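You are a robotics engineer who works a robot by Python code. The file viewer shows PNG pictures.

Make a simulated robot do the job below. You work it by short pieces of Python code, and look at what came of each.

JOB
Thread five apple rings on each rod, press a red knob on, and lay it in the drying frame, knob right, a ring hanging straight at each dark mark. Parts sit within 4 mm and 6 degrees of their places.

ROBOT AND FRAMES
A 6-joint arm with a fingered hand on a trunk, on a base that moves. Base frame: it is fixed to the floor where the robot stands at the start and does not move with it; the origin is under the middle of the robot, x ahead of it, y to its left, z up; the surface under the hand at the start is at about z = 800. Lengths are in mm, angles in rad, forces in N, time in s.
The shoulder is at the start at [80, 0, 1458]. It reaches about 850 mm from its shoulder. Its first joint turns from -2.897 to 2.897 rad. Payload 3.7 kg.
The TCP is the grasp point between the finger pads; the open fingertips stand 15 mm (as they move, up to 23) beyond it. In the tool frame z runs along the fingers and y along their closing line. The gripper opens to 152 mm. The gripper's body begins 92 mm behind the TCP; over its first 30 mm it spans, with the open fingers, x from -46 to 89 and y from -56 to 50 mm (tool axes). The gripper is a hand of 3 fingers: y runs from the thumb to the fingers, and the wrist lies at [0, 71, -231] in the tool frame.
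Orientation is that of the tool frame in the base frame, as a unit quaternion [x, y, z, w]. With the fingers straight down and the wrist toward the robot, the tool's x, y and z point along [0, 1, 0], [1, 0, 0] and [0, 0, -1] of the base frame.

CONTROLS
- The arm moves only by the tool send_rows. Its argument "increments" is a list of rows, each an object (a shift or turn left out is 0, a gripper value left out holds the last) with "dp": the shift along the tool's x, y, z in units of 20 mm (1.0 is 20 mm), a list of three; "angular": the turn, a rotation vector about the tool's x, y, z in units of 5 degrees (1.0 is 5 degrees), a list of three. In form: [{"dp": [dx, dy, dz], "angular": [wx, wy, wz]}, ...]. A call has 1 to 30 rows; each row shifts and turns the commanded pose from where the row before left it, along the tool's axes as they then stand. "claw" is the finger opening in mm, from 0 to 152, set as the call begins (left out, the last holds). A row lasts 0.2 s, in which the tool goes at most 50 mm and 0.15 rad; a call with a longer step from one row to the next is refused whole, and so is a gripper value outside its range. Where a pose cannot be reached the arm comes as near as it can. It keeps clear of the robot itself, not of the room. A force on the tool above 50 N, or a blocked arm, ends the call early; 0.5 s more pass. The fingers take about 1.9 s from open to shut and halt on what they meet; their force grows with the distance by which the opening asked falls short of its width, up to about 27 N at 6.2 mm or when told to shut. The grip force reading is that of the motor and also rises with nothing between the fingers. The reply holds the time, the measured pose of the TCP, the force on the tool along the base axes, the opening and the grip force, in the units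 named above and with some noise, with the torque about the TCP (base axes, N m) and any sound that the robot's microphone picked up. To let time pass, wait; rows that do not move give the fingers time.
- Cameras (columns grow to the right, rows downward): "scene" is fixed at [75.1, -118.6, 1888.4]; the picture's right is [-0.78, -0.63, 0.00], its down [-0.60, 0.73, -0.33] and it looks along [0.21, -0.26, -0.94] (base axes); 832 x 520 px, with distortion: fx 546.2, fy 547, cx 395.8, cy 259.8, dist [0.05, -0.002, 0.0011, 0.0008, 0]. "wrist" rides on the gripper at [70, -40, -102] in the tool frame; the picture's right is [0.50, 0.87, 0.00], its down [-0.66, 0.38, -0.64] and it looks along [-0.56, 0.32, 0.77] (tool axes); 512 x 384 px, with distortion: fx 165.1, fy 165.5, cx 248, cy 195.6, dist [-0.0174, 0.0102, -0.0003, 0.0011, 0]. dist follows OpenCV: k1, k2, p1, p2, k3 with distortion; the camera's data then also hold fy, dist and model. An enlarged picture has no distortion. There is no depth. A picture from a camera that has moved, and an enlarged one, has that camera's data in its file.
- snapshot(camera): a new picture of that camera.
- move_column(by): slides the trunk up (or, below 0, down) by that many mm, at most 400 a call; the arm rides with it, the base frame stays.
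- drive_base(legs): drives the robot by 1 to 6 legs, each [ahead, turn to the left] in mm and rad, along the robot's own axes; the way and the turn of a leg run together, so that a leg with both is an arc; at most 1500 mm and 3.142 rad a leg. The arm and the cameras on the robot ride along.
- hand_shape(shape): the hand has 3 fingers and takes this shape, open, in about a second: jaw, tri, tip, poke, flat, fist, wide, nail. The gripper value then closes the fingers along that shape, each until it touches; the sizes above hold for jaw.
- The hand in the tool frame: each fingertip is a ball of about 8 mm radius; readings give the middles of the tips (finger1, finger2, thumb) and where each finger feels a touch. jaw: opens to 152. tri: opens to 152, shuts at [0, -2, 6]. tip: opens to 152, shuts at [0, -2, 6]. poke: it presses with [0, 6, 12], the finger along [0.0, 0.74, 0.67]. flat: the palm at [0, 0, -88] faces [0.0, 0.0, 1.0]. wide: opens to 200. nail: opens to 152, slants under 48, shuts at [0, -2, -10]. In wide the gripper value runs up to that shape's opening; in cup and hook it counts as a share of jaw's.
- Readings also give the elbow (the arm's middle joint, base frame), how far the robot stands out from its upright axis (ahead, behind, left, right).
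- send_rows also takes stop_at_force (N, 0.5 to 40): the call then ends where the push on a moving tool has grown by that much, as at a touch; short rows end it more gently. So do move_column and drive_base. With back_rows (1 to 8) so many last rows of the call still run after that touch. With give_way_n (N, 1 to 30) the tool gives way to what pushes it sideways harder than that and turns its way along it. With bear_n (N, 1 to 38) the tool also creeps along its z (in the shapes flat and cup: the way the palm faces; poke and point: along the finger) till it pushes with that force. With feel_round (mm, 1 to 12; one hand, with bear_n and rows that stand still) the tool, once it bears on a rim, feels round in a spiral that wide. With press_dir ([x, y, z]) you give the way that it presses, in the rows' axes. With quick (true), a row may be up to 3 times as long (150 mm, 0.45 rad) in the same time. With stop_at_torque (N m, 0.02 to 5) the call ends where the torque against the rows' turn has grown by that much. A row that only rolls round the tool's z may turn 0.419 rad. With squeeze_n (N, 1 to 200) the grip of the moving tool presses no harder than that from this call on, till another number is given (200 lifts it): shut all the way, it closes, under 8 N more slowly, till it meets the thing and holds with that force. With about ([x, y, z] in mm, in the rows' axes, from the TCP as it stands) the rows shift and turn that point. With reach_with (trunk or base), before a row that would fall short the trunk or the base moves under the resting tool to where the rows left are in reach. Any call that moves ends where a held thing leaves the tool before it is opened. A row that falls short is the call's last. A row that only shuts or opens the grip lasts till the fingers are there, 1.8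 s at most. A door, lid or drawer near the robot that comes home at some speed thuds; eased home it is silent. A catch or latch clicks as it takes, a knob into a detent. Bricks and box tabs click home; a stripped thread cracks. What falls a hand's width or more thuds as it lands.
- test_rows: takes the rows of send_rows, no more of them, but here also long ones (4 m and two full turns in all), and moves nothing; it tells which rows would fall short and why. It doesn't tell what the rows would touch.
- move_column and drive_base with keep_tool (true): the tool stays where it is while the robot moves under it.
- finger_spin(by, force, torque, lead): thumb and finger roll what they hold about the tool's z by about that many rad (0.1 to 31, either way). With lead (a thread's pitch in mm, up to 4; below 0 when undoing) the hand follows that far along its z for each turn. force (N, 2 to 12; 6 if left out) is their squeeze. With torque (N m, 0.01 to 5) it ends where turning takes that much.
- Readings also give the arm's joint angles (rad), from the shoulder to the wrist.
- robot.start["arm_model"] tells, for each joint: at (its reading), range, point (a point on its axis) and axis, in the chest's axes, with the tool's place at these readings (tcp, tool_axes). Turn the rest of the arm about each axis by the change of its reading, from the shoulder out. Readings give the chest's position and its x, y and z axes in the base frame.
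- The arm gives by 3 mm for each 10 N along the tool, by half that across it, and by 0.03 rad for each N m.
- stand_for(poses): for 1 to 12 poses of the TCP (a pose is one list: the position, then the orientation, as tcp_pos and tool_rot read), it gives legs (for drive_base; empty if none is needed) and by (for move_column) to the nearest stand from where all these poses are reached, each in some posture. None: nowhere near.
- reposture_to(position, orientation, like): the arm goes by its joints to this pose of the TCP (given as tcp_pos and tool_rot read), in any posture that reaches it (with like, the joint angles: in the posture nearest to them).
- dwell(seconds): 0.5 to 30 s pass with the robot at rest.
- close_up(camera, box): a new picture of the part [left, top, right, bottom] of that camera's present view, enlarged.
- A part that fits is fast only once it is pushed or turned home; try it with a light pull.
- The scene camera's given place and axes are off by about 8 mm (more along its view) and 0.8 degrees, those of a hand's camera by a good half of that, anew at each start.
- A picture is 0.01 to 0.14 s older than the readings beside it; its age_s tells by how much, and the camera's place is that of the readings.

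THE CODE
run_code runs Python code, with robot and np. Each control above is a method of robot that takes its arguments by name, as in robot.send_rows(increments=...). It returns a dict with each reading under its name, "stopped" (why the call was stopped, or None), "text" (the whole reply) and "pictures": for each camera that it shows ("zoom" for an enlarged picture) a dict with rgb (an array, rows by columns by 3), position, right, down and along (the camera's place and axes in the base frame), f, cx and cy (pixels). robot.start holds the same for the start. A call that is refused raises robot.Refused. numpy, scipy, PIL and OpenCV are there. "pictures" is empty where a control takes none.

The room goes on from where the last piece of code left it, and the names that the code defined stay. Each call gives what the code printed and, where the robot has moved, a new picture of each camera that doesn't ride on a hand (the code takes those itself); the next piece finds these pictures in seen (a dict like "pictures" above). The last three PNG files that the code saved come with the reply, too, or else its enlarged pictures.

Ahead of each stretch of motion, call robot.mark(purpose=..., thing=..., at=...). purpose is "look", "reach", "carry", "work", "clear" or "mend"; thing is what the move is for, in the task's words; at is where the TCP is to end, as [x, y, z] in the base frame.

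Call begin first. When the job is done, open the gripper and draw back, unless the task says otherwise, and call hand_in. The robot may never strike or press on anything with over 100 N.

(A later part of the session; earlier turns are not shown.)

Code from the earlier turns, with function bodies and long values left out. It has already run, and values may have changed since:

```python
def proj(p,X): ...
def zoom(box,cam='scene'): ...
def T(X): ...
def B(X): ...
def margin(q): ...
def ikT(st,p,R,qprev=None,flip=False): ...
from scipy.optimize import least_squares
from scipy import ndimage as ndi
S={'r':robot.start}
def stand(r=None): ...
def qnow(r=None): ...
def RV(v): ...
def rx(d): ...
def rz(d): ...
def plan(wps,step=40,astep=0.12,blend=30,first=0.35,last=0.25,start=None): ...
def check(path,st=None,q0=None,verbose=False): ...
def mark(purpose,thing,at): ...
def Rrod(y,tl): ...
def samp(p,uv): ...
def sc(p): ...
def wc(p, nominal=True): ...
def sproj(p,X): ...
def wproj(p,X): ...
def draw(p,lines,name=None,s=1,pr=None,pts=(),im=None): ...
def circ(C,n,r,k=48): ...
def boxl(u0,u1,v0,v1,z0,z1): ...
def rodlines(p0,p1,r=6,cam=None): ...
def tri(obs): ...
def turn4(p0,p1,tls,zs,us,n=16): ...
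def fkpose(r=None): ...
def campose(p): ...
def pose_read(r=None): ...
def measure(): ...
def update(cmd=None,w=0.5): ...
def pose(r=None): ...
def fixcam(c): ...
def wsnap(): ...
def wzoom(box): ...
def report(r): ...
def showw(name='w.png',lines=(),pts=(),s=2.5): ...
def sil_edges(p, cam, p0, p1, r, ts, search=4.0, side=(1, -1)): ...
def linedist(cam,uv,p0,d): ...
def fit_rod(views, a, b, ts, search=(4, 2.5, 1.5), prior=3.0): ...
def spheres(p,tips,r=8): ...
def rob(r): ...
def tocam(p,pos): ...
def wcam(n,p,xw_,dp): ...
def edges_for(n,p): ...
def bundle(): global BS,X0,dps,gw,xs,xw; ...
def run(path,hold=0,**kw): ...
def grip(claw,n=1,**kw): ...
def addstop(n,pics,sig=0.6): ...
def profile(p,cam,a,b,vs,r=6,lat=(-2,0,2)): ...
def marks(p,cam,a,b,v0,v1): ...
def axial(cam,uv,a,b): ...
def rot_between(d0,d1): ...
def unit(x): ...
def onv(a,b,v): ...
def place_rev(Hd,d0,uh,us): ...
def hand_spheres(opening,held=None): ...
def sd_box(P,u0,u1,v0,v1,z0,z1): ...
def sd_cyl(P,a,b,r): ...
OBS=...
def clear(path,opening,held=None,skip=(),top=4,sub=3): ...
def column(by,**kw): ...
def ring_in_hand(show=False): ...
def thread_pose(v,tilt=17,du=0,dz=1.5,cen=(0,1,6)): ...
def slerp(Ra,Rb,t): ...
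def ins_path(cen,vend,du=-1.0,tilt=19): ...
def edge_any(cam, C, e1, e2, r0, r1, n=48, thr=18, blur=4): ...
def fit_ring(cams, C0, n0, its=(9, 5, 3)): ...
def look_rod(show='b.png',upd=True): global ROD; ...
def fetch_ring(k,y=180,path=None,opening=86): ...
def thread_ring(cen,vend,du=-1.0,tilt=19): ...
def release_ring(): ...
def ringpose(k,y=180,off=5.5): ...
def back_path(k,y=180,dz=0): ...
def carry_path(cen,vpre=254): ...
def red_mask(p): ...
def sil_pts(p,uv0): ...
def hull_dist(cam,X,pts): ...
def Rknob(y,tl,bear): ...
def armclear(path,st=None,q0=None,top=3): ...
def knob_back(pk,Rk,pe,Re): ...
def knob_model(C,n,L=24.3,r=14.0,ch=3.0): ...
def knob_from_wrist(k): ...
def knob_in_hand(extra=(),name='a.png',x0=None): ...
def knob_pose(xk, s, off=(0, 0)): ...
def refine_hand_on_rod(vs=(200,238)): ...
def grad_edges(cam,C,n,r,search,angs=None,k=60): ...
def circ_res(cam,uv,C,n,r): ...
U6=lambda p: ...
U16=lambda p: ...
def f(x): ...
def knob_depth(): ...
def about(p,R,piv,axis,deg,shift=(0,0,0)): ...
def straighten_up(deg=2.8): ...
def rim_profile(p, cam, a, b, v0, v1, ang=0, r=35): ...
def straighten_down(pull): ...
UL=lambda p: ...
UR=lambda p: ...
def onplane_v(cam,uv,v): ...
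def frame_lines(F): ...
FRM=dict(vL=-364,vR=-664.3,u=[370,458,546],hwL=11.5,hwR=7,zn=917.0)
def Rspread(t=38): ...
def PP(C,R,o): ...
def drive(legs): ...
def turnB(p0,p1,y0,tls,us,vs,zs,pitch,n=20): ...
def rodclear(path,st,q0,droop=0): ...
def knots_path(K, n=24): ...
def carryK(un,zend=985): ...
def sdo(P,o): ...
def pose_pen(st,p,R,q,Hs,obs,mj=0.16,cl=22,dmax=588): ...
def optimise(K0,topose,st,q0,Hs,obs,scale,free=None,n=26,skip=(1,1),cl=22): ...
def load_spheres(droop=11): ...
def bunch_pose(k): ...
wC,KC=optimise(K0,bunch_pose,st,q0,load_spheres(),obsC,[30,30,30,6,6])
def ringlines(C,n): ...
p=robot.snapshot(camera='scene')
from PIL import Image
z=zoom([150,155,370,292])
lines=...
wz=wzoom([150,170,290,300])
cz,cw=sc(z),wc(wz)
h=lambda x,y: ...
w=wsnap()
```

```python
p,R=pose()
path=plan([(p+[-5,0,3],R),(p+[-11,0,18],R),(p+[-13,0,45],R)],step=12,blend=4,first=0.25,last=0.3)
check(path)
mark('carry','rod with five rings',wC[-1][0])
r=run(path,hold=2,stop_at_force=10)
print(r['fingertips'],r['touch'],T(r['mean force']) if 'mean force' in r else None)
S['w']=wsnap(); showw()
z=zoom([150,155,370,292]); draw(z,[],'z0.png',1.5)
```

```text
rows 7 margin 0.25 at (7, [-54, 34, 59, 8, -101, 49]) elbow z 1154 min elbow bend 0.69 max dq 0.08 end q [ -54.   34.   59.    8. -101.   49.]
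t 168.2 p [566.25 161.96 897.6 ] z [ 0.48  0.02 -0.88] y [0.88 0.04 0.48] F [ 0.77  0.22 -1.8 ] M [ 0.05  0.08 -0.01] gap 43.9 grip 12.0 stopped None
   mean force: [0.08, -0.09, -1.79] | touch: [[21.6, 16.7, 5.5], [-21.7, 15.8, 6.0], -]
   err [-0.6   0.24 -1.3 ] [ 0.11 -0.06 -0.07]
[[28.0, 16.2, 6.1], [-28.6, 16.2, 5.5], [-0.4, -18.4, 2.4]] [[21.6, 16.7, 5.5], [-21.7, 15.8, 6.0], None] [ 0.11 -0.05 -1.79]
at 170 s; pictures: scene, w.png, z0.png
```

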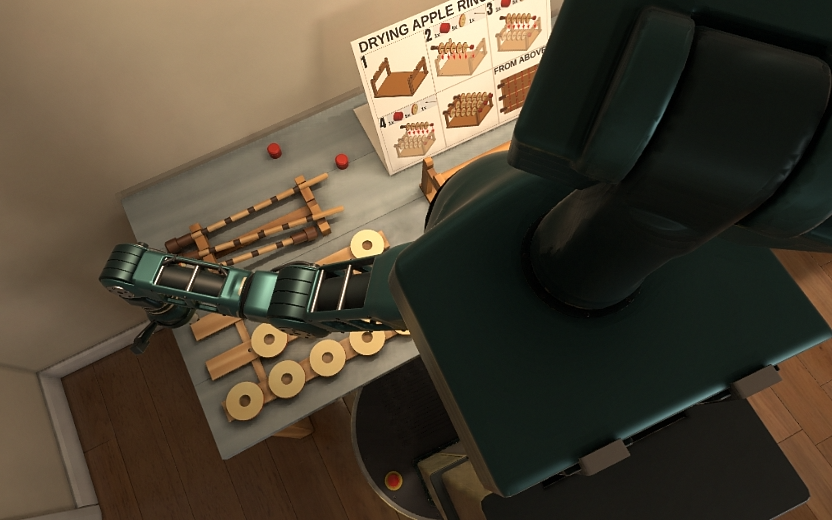

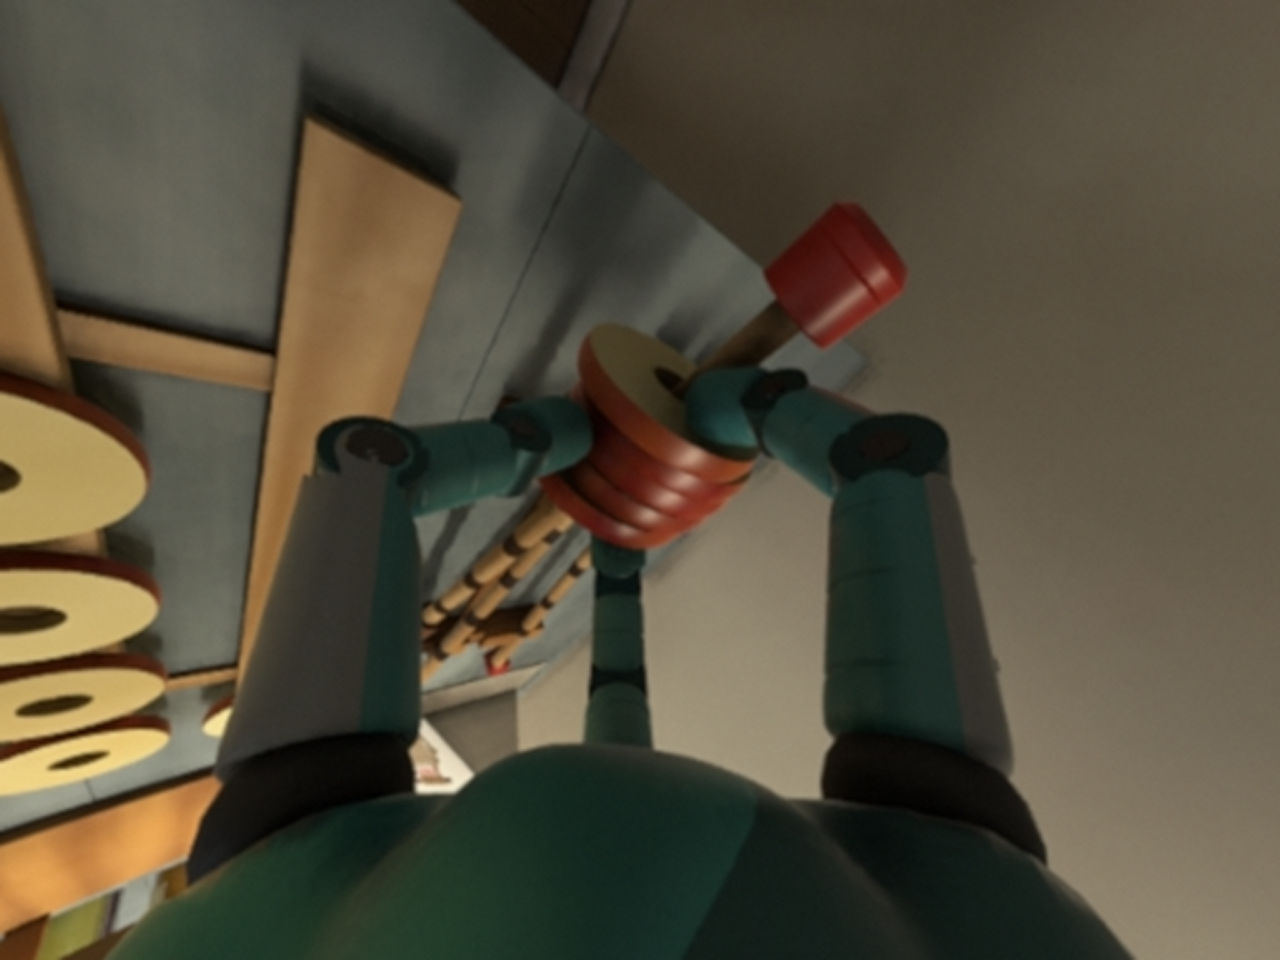

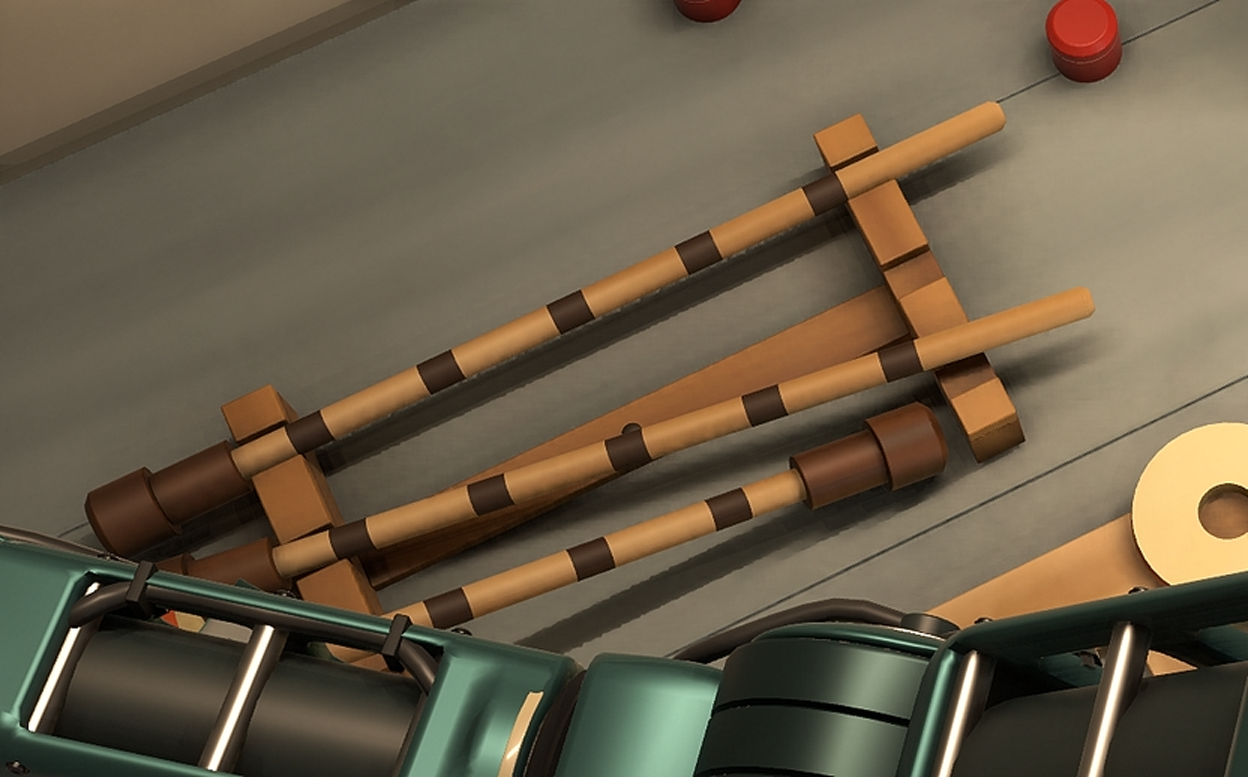

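```python
wz=wzoom([150,170,290,300]); draw(wz,[],'wz.png',2)
wk=wzoom([220,60,380,200]); draw(wk,[],'wk.png',2)
print(wk['rgb'].shape,wz['rgb'].shape)
print(FRM)
```

```text
(384, 512, 3) (384, 512, 3)
{'vL': -364, 'vR': -664.3, 'u': [370, 458, 546], 'hwL': 11.5, 'hwR': 7, 'zn': 917.0}
at 173 s; pictures: wz.png, wk.png
```

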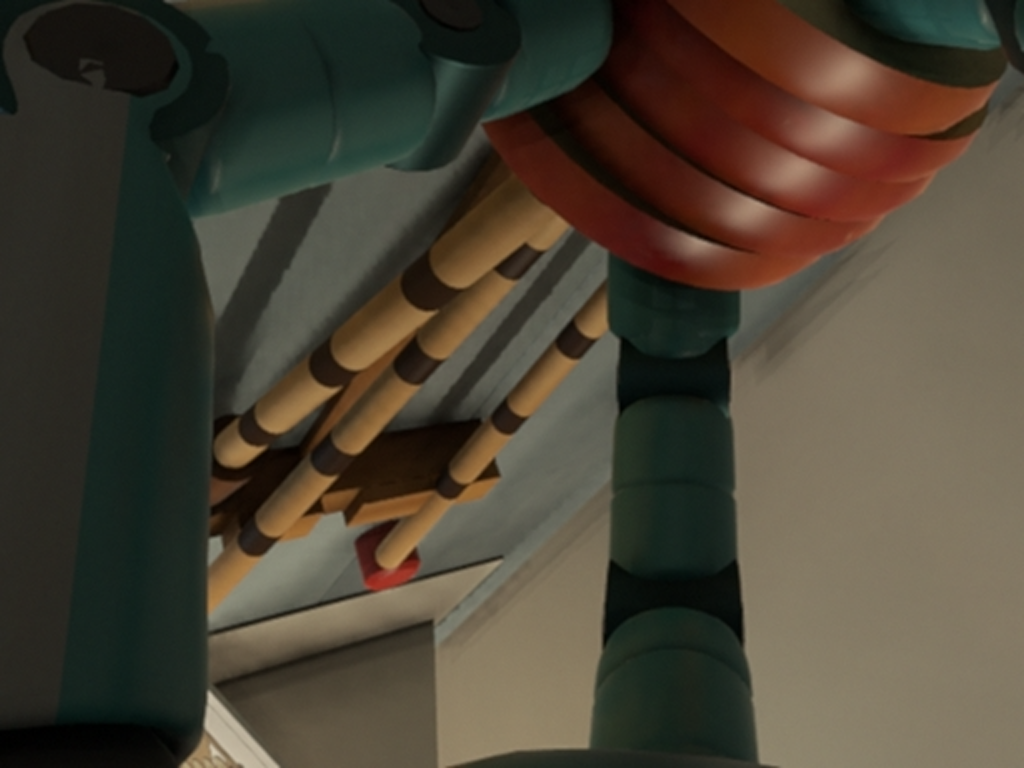

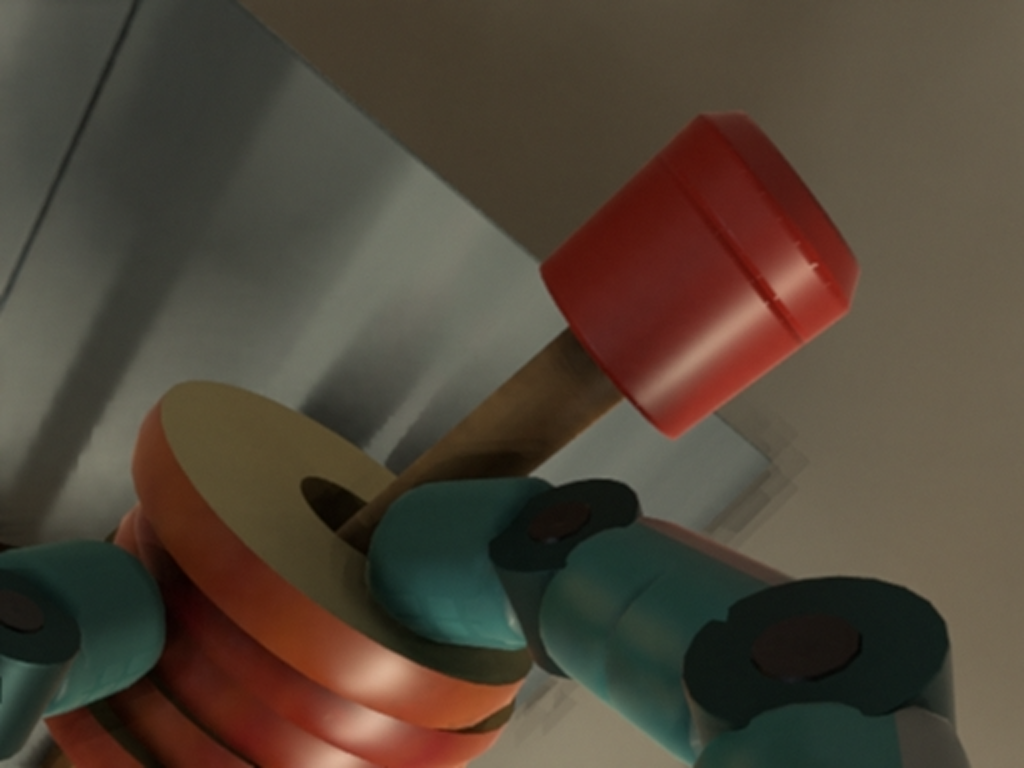

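```python
cz,cw=sc(z),wc(wz)
h15=lambda x,y:((x+0.5)/1.5-0.5,(y+0.5)/1.5-0.5)
M=[]
for a,b in [((448,608),(429,284)),((590,558),(334,364)),((729,508),(258,427))]:
    X,e=tri([(cz,h15(*a)),(cw,h(*b))]); M.append(X); print(X,e)
d=unit(M[0]-M[2]); H=M[2]-82*d; print(H,d,np.linalg.norm(M[0]-M[2]))
```

```text
[585.74  65.46 861.09] [0.69 0.69]
[585.    15.24 849.56] [0.44 0.44]
[584.15 -35.82 838.02] [0.59 0.59]
[ 582.9  -115.76  819.81] [0.02 0.97 0.22] 103.88556413658954
at 173 s; pictures: none, as the robot has not moved
```

```python
OBS['rod2']=('c',[654.5,171,828],[593.5,-188,838.5],6); OBS['h2']=('c',[654.5,171,828],[645.5,118,829.5],14)
for n in ('work','bunch'): OBS.pop(n,None)
RC=np.array([0,11.8,23.0])
def hang(p,R,droop=13,s0=285):
    x=R[:,0]; up=unit(np.array([0,0,1.])-x[2]*x); d=x*np.cos(np.radians(droop))+up*np.sin(np.radians(droop)); c=p+R@RC
    return c-d*s0,d
def loadclear(path,droop=13,s0=285,skip=(),top=5):
    best={}
    for i,(p,R) in enumerate(path):
        H,d=hang(p,R,droop,s0); P=np.array([H+d*t for t in np.linspace(0,372,40)]+[p+R@[t,9,23] for t in (-20,0,20)]); rr=np.r_[[14]*6,[6]*31,[14]*3,[38]*3]
        for n,o in OBS.items():
            if n in skip: continue
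            dd=(sd_box(P,*o[1:]) if o[0]=='b' else sd_cyl(P,*o[1:]))-rr; j=np.argmin(dd)
            if n not in best or dd[j]<best[n][0]: best[n]=(round(float(dd[j])),i,int(j))
    print('  load',sorted(best.items(),key=lambda x:x[1][0])[:top])
# pitch the planned path to -12 degrees so the rod is about level
def repitch(p,R,extra):
    x=R[:,0]; ax=unit(np.cross([0,0,1.],x)); Rn=RV(ax*np.radians(extra))@R; c=p+R@RC; return c-Rn@RC,Rn
wC2=[repitch(p_,R_,4) for p_,R_ in wC]
print(hang(*wC2[-1]),wC2[-1])
p,R=pose()
wp=[(wC2[i][0]+[0,0,12*(1-i/8)*(i<8)],wC2[i][1]) for i in range(len(wC2))]
path=plan(wp,blend=25,step=36,astep=0.11,first=0.2)
check(path); clear(path,48); armclear(path); loadclear(path[2:],15); loadclear(path[2:],5)
```

```text
(array([ 364.71, -321.  ,  979.75]), array([ 0.  , -1.  ,  0.02])) (array([ 375.29, -610.87, 1007.8 ]), array([[ 0.  , -1.  ,  0.05],
       [-0.98,  0.01,  0.21],
       [-0.21, -0.05, -0.98]]))
rows 44 margin 0.07 at (44, [76, 30, 88, 48, -111, 126]) elbow z 1078 min elbow bend 0.74 max dq 0.13 end q [  76.   30.   88.   48. -111.  126.]
  clear [('card', (8.2, 30, 21)), ('slat2', (55.9, 0, 12)), ('railR', (58.6, 43, 0)), ('railL', (60.3, 34, 0))]
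  arm [('col', (11, 44, 0)), ('card', (103, 28, 6)), ('railL', (116, 38, 2))]
  load [('rod2', (-17, 0, 0)), ('barR', (-1, 0, 0)), ('railL', (18, 33, 42)), ('railR', (23, 42, 42)), ('table', (25, 0, 0))]
  load [('railL', (18, 33, 42)), ('railR', (23, 42, 42)), ('barL', (32, 0, 40)), ('rod2', (32, 0, 0)), ('h2', (36, 0, 40))]
at 173 s; pictures: none, as the robot has not moved
```

```python
q_=check(path)
for pit in (8,10,12):
  for tl in (-8,-3,3,8):
    R_=rz(-180)@rx(-pit)@Rrod(0,tl); p_=np.array([370,-621,923])-R_@RC
    q2=ikT(stand(),p_,R_,q_); print(pit,tl,None if q2 is None else (np.degrees(q2).round(),round(margin(q2),2)))
```

```text
rows 44 margin 0.07 at (44, [76, 30, 88, 48, -111, 126]) elbow z 1078 min elbow bend 0.74 max dq 0.13 end q [  76.   30.   88.   48. -111.  126.]
8 -8 (array([  78.,   26.,   80.,   49., -100.,  114.]), np.float64(0.27))
8 -3 (array([  76.,   27.,   79.,   44., -100.,  115.]), np.float64(0.26))
8 3 (array([  73.,   29.,   78.,   38., -101.,  117.]), np.float64(0.24))
8 8 (array([  70.,   30.,   77.,   34., -102.,  118.]), np.float64(0.23))
10 -8 (array([  79.,   28.,   77.,   50., -100.,  114.]), np.float64(0.26))
10 -3 (array([  76.,   29.,   76.,   45., -101.,  116.]), np.float64(0.25))
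10 3 (array([  73.,   30.,   75.,   39., -101.,  117.]), np.float64(0.24))
10 8 (array([  70.,   32.,   74.,   34., -102.,  118.]), np.float64(0.23))
12 -8 (array([  79.,   29.,   74.,   50., -100.,  114.]), np.float64(0.26))
12 -3 (array([  76.,   31.,   73.,   45., -101.,  116.]), np.float64(0.24))
12 3 (array([  73.,   32.,   72.,   40., -102.,  117.]), np.float64(0.23))
12 8 (array([  70.,   33.,   70.,   35., -102.,  118.]), np.float64(0.22))
at 173 s; pictures: none, as the robot has not moved
```

```python
p,R=pose()
wC2=[repitch(p_,R_,3) for p_,R_ in wC]
wp=[(wC2[i][0]+[-6*(1-i/8)*(i<8),0,16*(1-i/8)*(i<8)],wC2[i][1]) for i in range(len(wC2))]
# end over the notch
Re=rz(-180)@rx(-11)@Rrod(0,-3); pe=np.array([370,-617,974])-Re@RC
dpe=pe-wp[-1][0]
wp=[(p_+dpe*max(0,(i-21)/5)**1.5,R_) for i,(p_,R_) in enumerate(wp)]; wp[-1]=(pe,Re)
path=plan(wp,blend=25,step=36,astep=0.11,first=0.2,last=0.15)
check(path); clear(path,48); armclear(path); loadclear(path[3:],14); loadclear(path[3:],5); rodclear(path,stand(),qnow(),13)
mark('carry','rod with five rings to the drying frame',pe)
```

```text
rows 45 margin 0.12 at (45, [76, 31, 84, 47, -108, 123]) elbow z 1078 min elbow bend 0.83 max dq 0.13 end q [  76.   31.   84.   47. -108.  123.]
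  clear [('card', (9.9, 31, 21)), ('railR', (45.2, 44, 0)), ('bottles', (54.7, 44, 21)), ('slat2', (55.9, 0, 12))]
  arm [('col', (12, 45, 0)), ('card', (107, 29, 6)), ('railL', (116, 39, 2))]
  load [('railR', (8, 42, 42)), ('railL', (14, 42, 3)), ('rod2', (27, 0, 0)), ('barR', (40, 0, 0)), ('barL', (49, 0, 40))]
  load [('railR', (8, 42, 42)), ('railL', (17, 32, 42)), ('barL', (49, 0, 40)), ('h2', (50, 0, 40)), ('rod2', (58, 0, 40))]
  rod to arm (136, 44) to room (16, 36, 'railL')
at 173 s; pictures: none, as the robot has not moved
```

```python
r=run(path,hold=2)
print(r['fingertips'],r['touch'])
S['w']=wsnap(); showw(lines=frame_lines(FRM),s=3)
```

```text
t 185.2 p [ 380.94 -622.8   997.53] z [ 0.06  0.18 -0.98] y [-1.    0.01 -0.06] F [ 0.55  0.24 -1.3 ] M [-0.09 -0.    0.02] gap 43.2 grip 12.3 stopped None
   mean force: [0.35, -0.19, -1.91] | touch: [[23.0, 15.7, 5.8], [-21.5, 15.2, 4.4], -]
   err [ 1.02 -3.72  1.07] [-0.38 -0.32 -0.07]
[[28.0, 16.2, 6.1], [-28.6, 16.2, 5.5], [-0.3, -18.1, 1.7]] [[23.0, 15.7, 5.8], [-21.5, 15.2, 4.4], None]
at 186 s; pictures: scene, w.png
```

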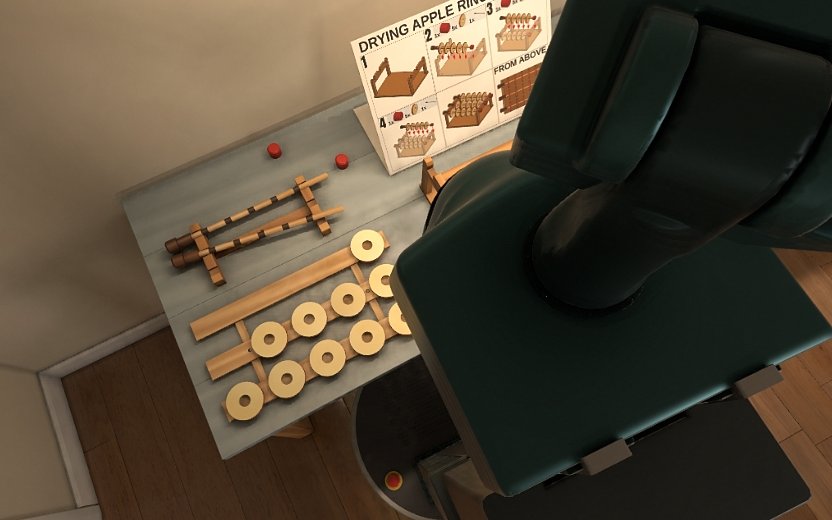

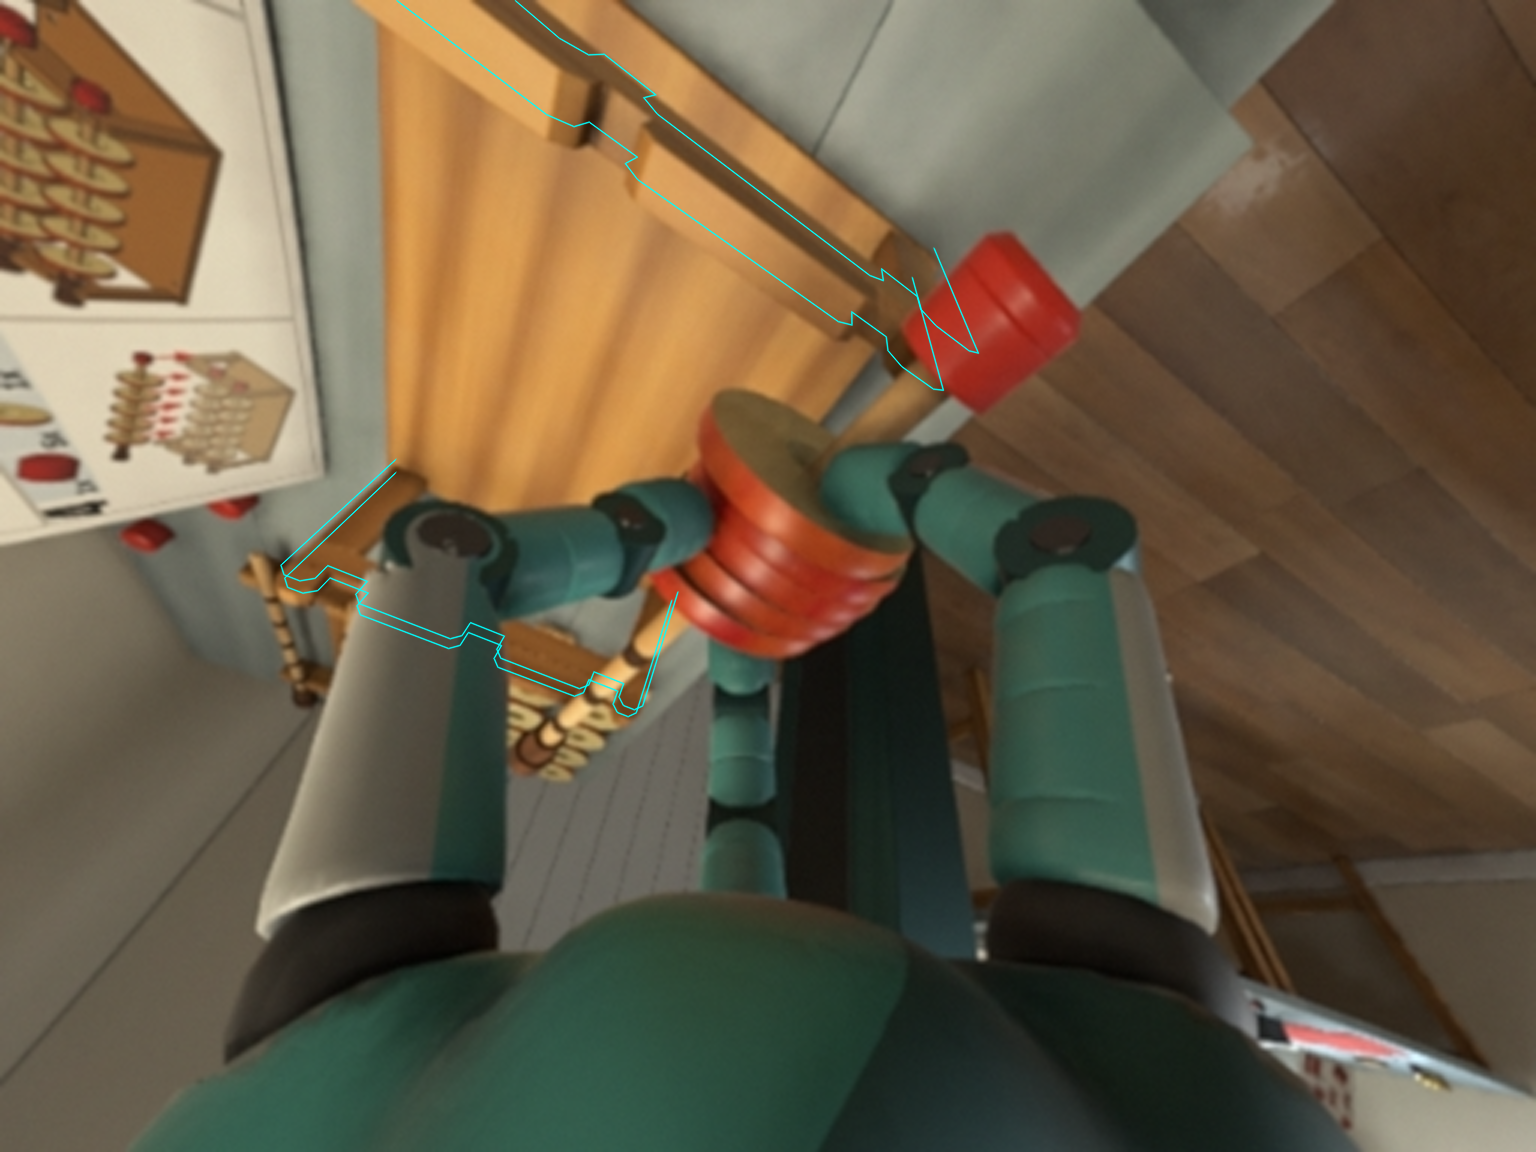

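```python
wR=wzoom([110,0,330,165]); wL=wzoom([150,185,250,260]); wk=wzoom([250,60,380,158]); wL2=wzoom([80,140,180,215])
FL=frame_lines(FRM)
draw(wR,[],'a.png',3); draw(wL,[],'b.png',3); draw(wk,[],'c.png',3)
print(pose(),pose_read(S['r']))
```

```text
(array([ 380.94, -622.8 ,  997.53]), array([[-0.  , -1.  ,  0.06],
       [-0.98,  0.01,  0.18],
       [-0.18, -0.06, -0.98]])) (array([ 381.65, -624.95,  997.5 ]), array([[-0.  , -1.  ,  0.06],
       [-0.98,  0.01,  0.18],
       [-0.18, -0.06, -0.98]]))
at 189 s; pictures: a.png, b.png, c.png
```

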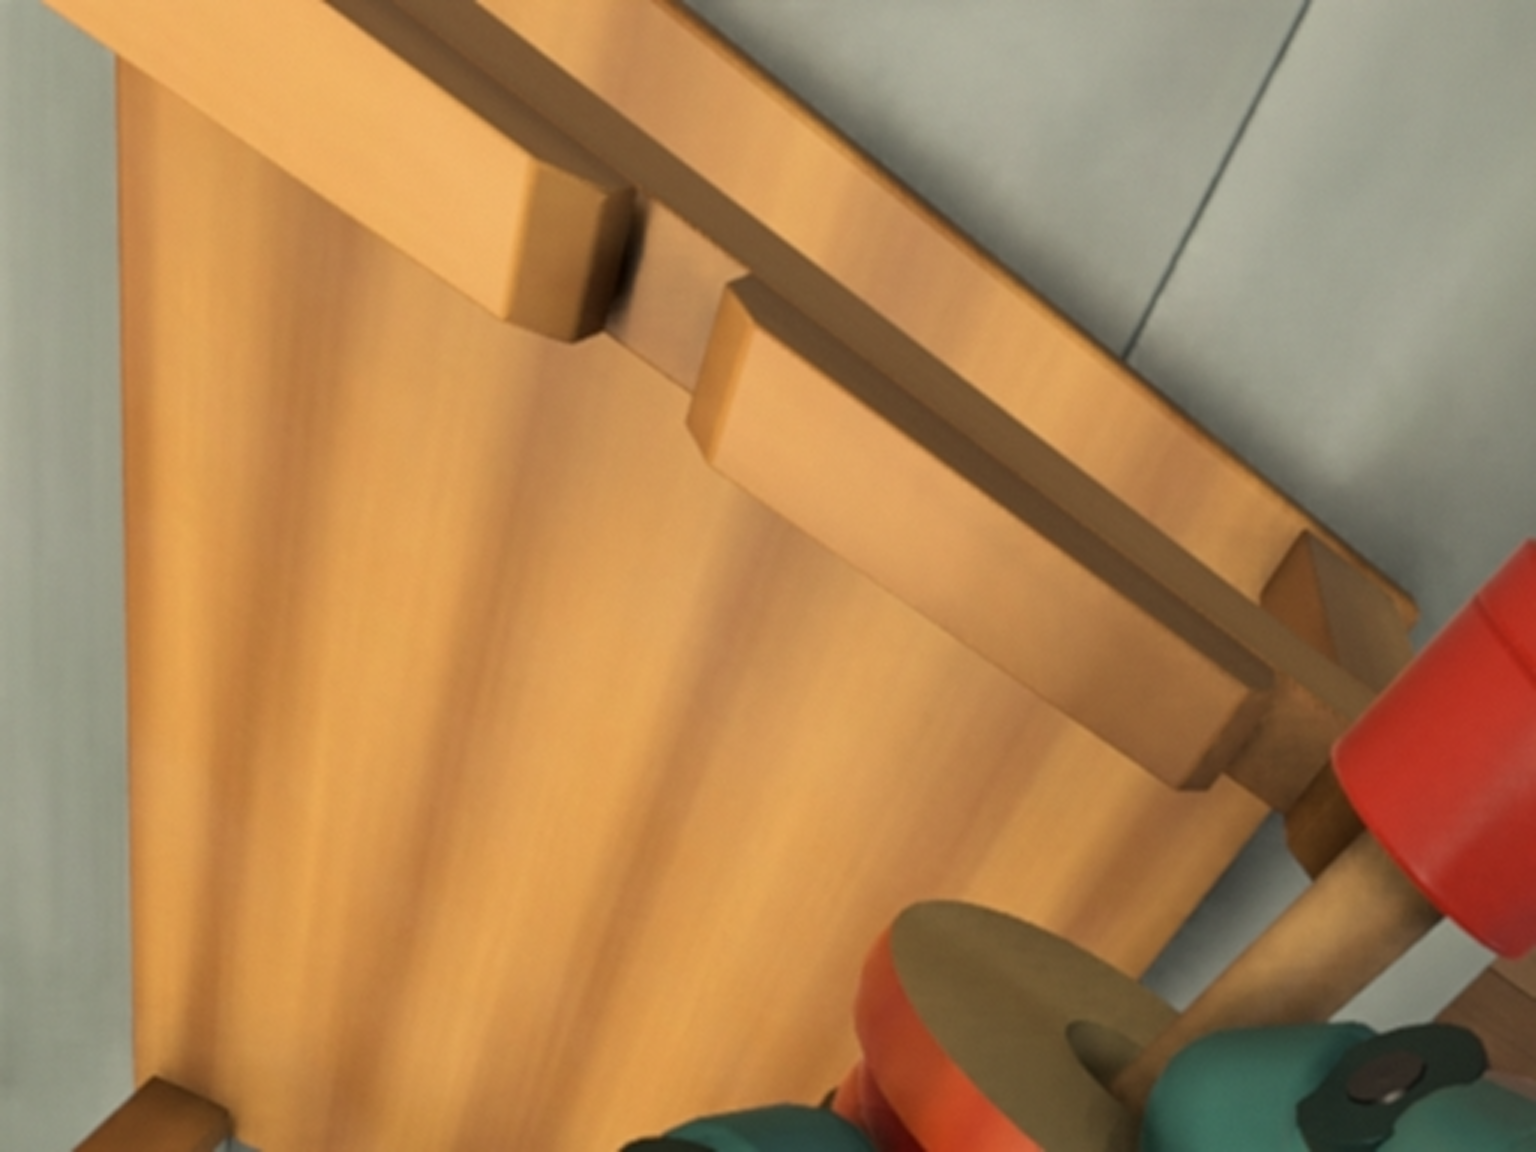

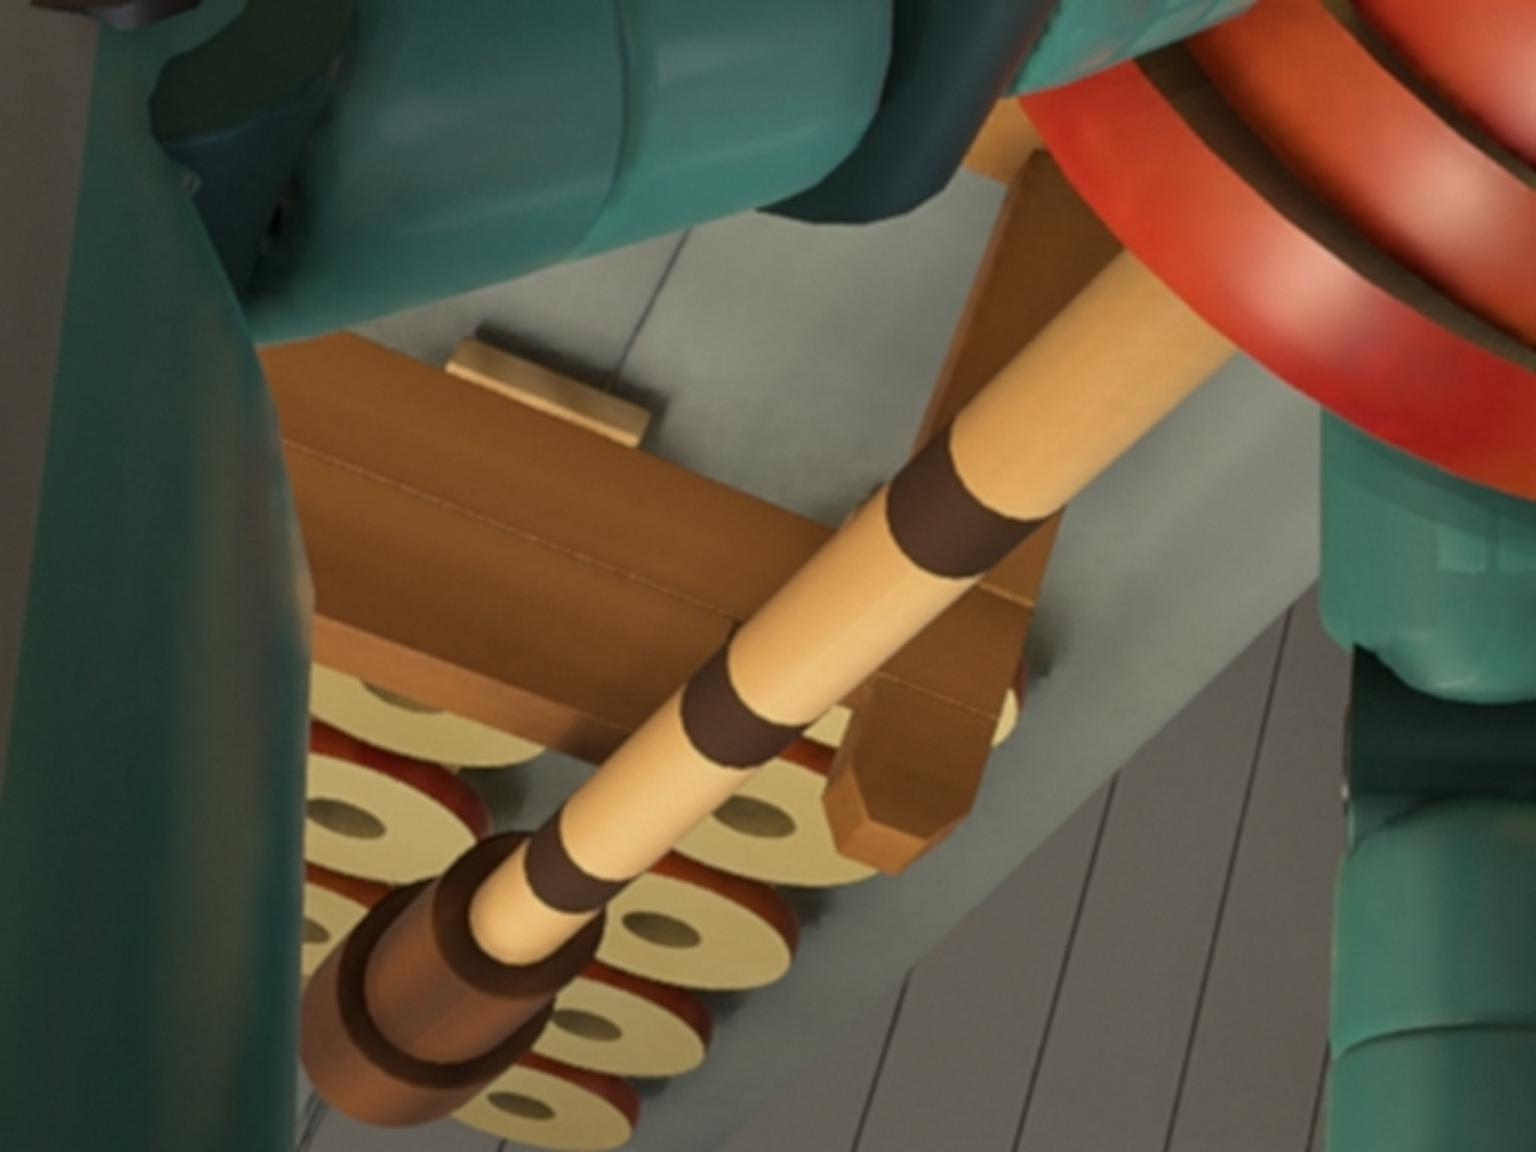

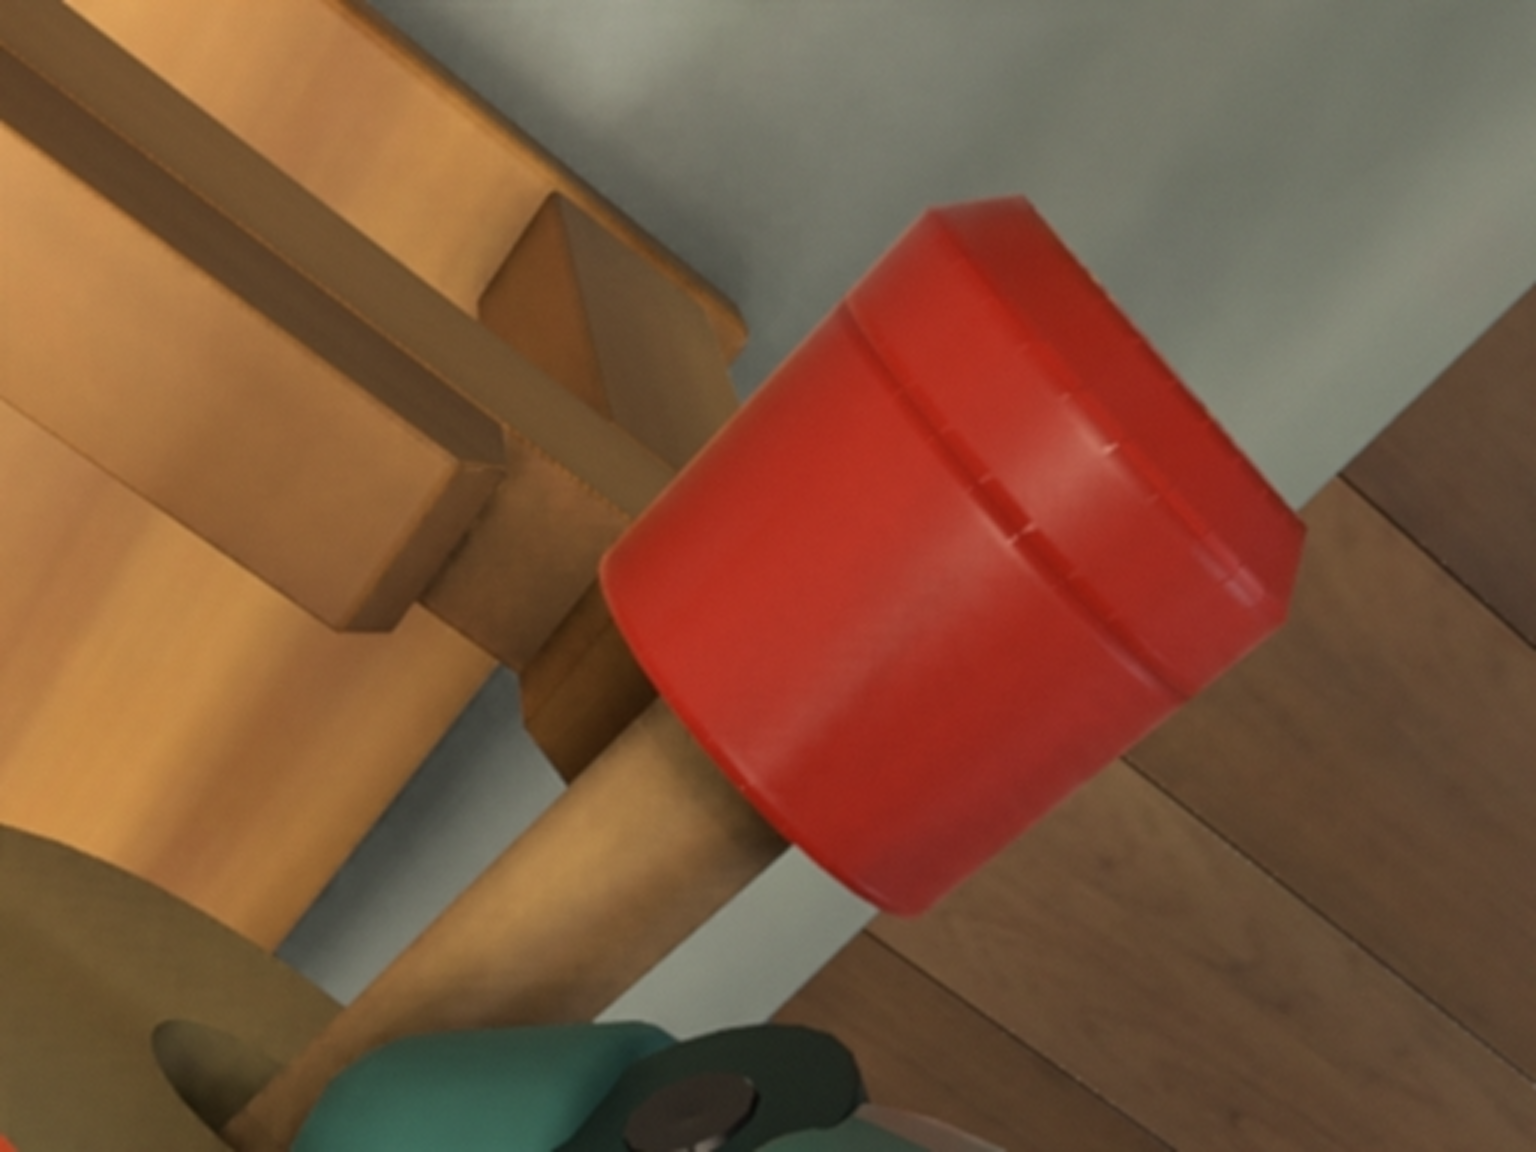

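```python
h3=lambda x,y:((x+0.5)/3-0.5,(y+0.5)/3-0.5)
cR,cL,cK=wc(wR),wc(wL),wc(wk)
names=['u0','pitch','vR','thR','vL','yaw','zt','znR','znL','chu','chz','hwR','hwL']
x0=np.array([370,88,-664.3,14,-378,0,933,917,912.5,5,6,7,11.5]); sg=np.array([10,0.4,10,2,6,0.6,2,3,3,2,3,1,1.5])
def fpt(x,side,n,s,lev,face):
    d=dict(zip(names,x)); hw=d['hwR'] if side=='R' else d['hwL']
    u=d['u0']+n*d['pitch']+s*(hw+(d['chu'] if lev=='t' else 0))
    zz={'t':d['zt'],'c':d['zt']-d['chz'],'f':d['znR'] if side=='R' else d['znL']}[lev]
    v=(d['vR']-face*d['thR']) if side=='R' else (d['vL']+face*d['thR'])
    c=np.array([370,-664.3,0]); return c+rz(d['yaw'])@(np.array([u,v,zz])-c)
ob=[(cR,(507,318),('R',1,1,'t',0)),(cR,(533,157),('R',1,1,'t',1)),(cR,(573,341),('R',1,1,'c',0)),(cR,(612,186),('R',1,1,'c',1)),(cR,(605,331),('R',1,1,'f',0)),(cR,(636,190),('R',1,1,'f',1)),
(cR,(688,423),('R',1,-1,'c',0)),(cR,(727,286),('R',1,-1,'c',1)),(cR,(709,461),('R',1,-1,'t',0)),(cR,(753,322),('R',1,-1,'t',1)),(cR,(749,274),('R',1,-1,'f',1)),
(cK,(338,630),('R',0,1,'t',0)),(cK,(462,461),('R',0,1,'t',1)),(cK,(390,631),('R',0,1,'c',0)),(cK,(503,466),('R',0,1,'c',1)),(cK,(417,602),('R',0,1,'f',0)),(cK,(505,425),('R',0,1,'f',1)),(cK,(520,672),('R',0,-1,'f',0)),(cK,(524,724),('R',0,-1,'c',0)),
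(cL,(870,822),('L',0,-1,'t',0)),(cL,(838,848),('L',0,-1,'t',1)),(cL,(822,797),('L',0,-1,'c',1)),(cL,(856,768),('L',0,-1,'c',0)),(cL,(875,676),('L',0,-1,'f',0)),(cL,(738,620),('L',0,1,'f',0))]
def res(x): return np.concatenate([(proj(c,B(fpt(x,*k)))[0]-h3(*uv))/1.0 for c,uv,k in ob]+[(x-x0)/sg])
s=least_squares(res,x0,loss='soft_l1'); xf=s.x
print({n:round(float(v),2) for n,v in zip(names,xf)}); print(np.round(s.fun[:2*len(ob)].reshape(-1,2),1).tolist())
print('right notch',(fpt(xf,'R',0,1,'f',0.5)+fpt(xf,'R',0,-1,'f',0.5))/2,'left notch',(fpt(xf,'L',0,1,'f',0.5)+fpt(xf,'L',0,-1,'f',0.5))/2)
```

```text
{'u0': 367.88, 'pitch': 88.21, 'vR': -660.41, 'thR': 13.63, 'vL': -373.85, 'yaw': -0.07, 'zt': 935.65, 'znR': 919.5, 'znL': 914.72, 'chu': 4.95, 'chz': 6.84, 'hwR': 6.74, 'hwL': 11.03}
[[-0.5, 0.8], [0.6, 0.6], [0.3, 0.6], [-1.6, 1.7], [-0.6, 0.2], [0.4, -1.1], [-0.5, -0.3], [0.2, -1.5], [0.1, 0.5], [0.1, -0.3], [0.6, -0.5], [0.7, -0.4], [-1.2, -0.2], [0.7, -0.5], [2.0, 0.7], [-8.4, -6.0], [-0.4, 0.5], [0.0, 1.1], [0.4, -0.3], [-0.4, -0.9], [0.3, 1.6], [-0.0, 0.3], [-1.7, -1.6], [2.2, 0.1], [-0.3, -0.0]]
right notch [ 367.88 -667.22  919.5 ] left notch [ 368.24 -367.04  914.72]
at 189 s; pictures: none, as the robot has not moved
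```

```python
def mark_edges(p,cam,H,d,search=4,ss=(75,89,127,141,179,193,231,245,283,297)):
    o=T(cam['position']); out=[]; Hh,W_=p['rgb'].shape[:2]
    for s_ in ss:
        C=H+d*s_; w=unit((o-C)-((o-C)@d)*d)
        for a in (-50,-25,0,25,50):
            e=RV(d*np.radians(a))@w; X=C+6*e+np.outer(np.linspace(-search,search,41),d)
            if ((B(X)-cam['position'])@cam['along']<15).any(): continue
            uv=proj(cam,B(X))
            if (uv<1).any() or (uv[:,0]>W_-2).any() or (uv[:,1]>Hh-2).any(): continue
            c=samp(p,uv); sgn=-1 if (s_-75)%52==0 else 1
            lo,hi=(c[-4:],c[:4]) if sgn<0 else (c[:4],c[-4:]); lo=lo.mean(0); hi=hi.mean(0)
            if not(hi[0]>1.5*lo[0] and 0.58<hi[1]/hi[0]<0.9 and lo[0]>lo[1]): continue
            g=sgn*ndi.gaussian_filter1d(c[:,0],2,order=1,mode='nearest'); i=np.argmax(g)
            if 2<i<38: out.append((s_,a,uv[i]))
    return out
def fit_full(H,d,vh,vk,ts_h,ts_k,searches=(6,4,2.5),KS=348):
    for se in searches:
        Eh=sil_edges(vh[0],vh[1],H,H+d*100,6,ts_h,min(se,3)); Ek=sil_edges(vk[0],vk[1],H,H+d*100,6,ts_k,min(se,3)); Mk=mark_edges(*vh,H,d,se)
        kp=sil_pts(vk[0],proj(vk[1],B([H+d*(KS+12)]))[0])[::6]
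        o=T(vh[1]['position']); e1=unit(np.cross(d,[0,0,1])); e2=np.cross(d,e1)
        def g(x): 
            dn=unit(d+e1*x[3]+e2*x[4]); return H+d*200+x[:3]-dn*200,dn
        def f(x):
            Hn,dn=g(x); r=[(linedist(vh[1],Eh,Hn,dn)-6)/0.2,(linedist(vk[1],Ek,Hn,dn)-6)/0.15]
            mm=[]
            for s_,a,uv in Mk:
                C=Hn+dn*s_; w=unit((o-C)-((o-C)@dn)*dn); X=C+6*(RV(dn*np.radians(a))@w); u2=proj(vh[1],B(np.array([X,X+dn]))); t=unit(u2[1]-u2[0]); mm.append((uv-u2[0])@t/0.7)
            r+=[np.array(mm),(hull_dist(vk[1],knob_model(Hn+dn*(KS+x[5]),dn),kp)+0.7)/2.5,[x[5]/0.7]]
            return np.concatenate(r)
        s=least_squares(f,np.zeros(6),loss='cauchy',x_scale=[1,1,1,.005,.005,1]); H,d=g(s.x)
        print('  n',len(Eh),len(Ek),len(Mk),len(kp),'inl',np.mean(np.abs(s.fun)<1.5).round(2),'H',H,'d',d.round(3),'knob',round(s.x[5],1))
    return H,d
# first guess: rays through the middles of marks 3 and 1 and of the knob's mouth
def guess(obs):
    def f(x):
        d=unit([x[3],-1,x[4]]); return np.concatenate([proj(c,B(x[:3]+d*s_))[0]-uv for c,uv,s_ in obs])
    s=least_squares(f,[370,-335,975,0,0]); print('  guess',s.x.round(3),s.fun.round(1)); return s.x[:3],unit([s.x[3],-1,s.x[4]])
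H,d=guess([(cL,h3(1006,467),193),(cL,h3(772,681),141),(cL,h3(596,846),89),(cL,h3(520,915),54),(cK,h3(755,742),348)])
H,d=fit_full(H,d,(wL,cL),(wk,cK),np.r_[60:72:4,92:124:4,144:176:4,196:222:3],np.arange(325,345,2.))
for nm,pp,cc in(('b.png',wL,cL),('c.png',wk,cK)):
    draw(pp,rodlines(H+d*54,H+d*348,6,cc)+[circ(H+d*s_,d,r_) for s_,r_ in ((0,14),(24,14),(24,10.5),(54,10.5),(75,6),(89,6),(127,6),(141,6),(179,6),(193,6),(348,14),(369.3,14),(372.3,11))],nm,2.5)
p,R=pose(); print('in tool',R.T@(H+d*285-p),R.T@d)
```

```text
guess [ 397.16 -334.07  969.72   -0.09    0.01] [-1.9  0.6  1.1 -0.7  3.1 -2.9 -2.5  2.9  0.2  0.1]
  n 56 18 30 92 inl 0.94 H [ 396.84 -332.82  968.24] d [-0.1  -0.99  0.01] knob 0.8
  n 56 19 30 92 inl 0.93 H [ 396.87 -332.82  968.29] d [-0.1  -0.99  0.01] knob 0.8
  n 56 18 30 92 inl 0.94 H [ 396.87 -332.8   968.29] d [-0.1  -0.99  0.01] knob 0.9
in tool [-1.28 13.49 27.02] [ 0.98  0.09 -0.2 ]
at 189 s; pictures: b.png, c.png
```

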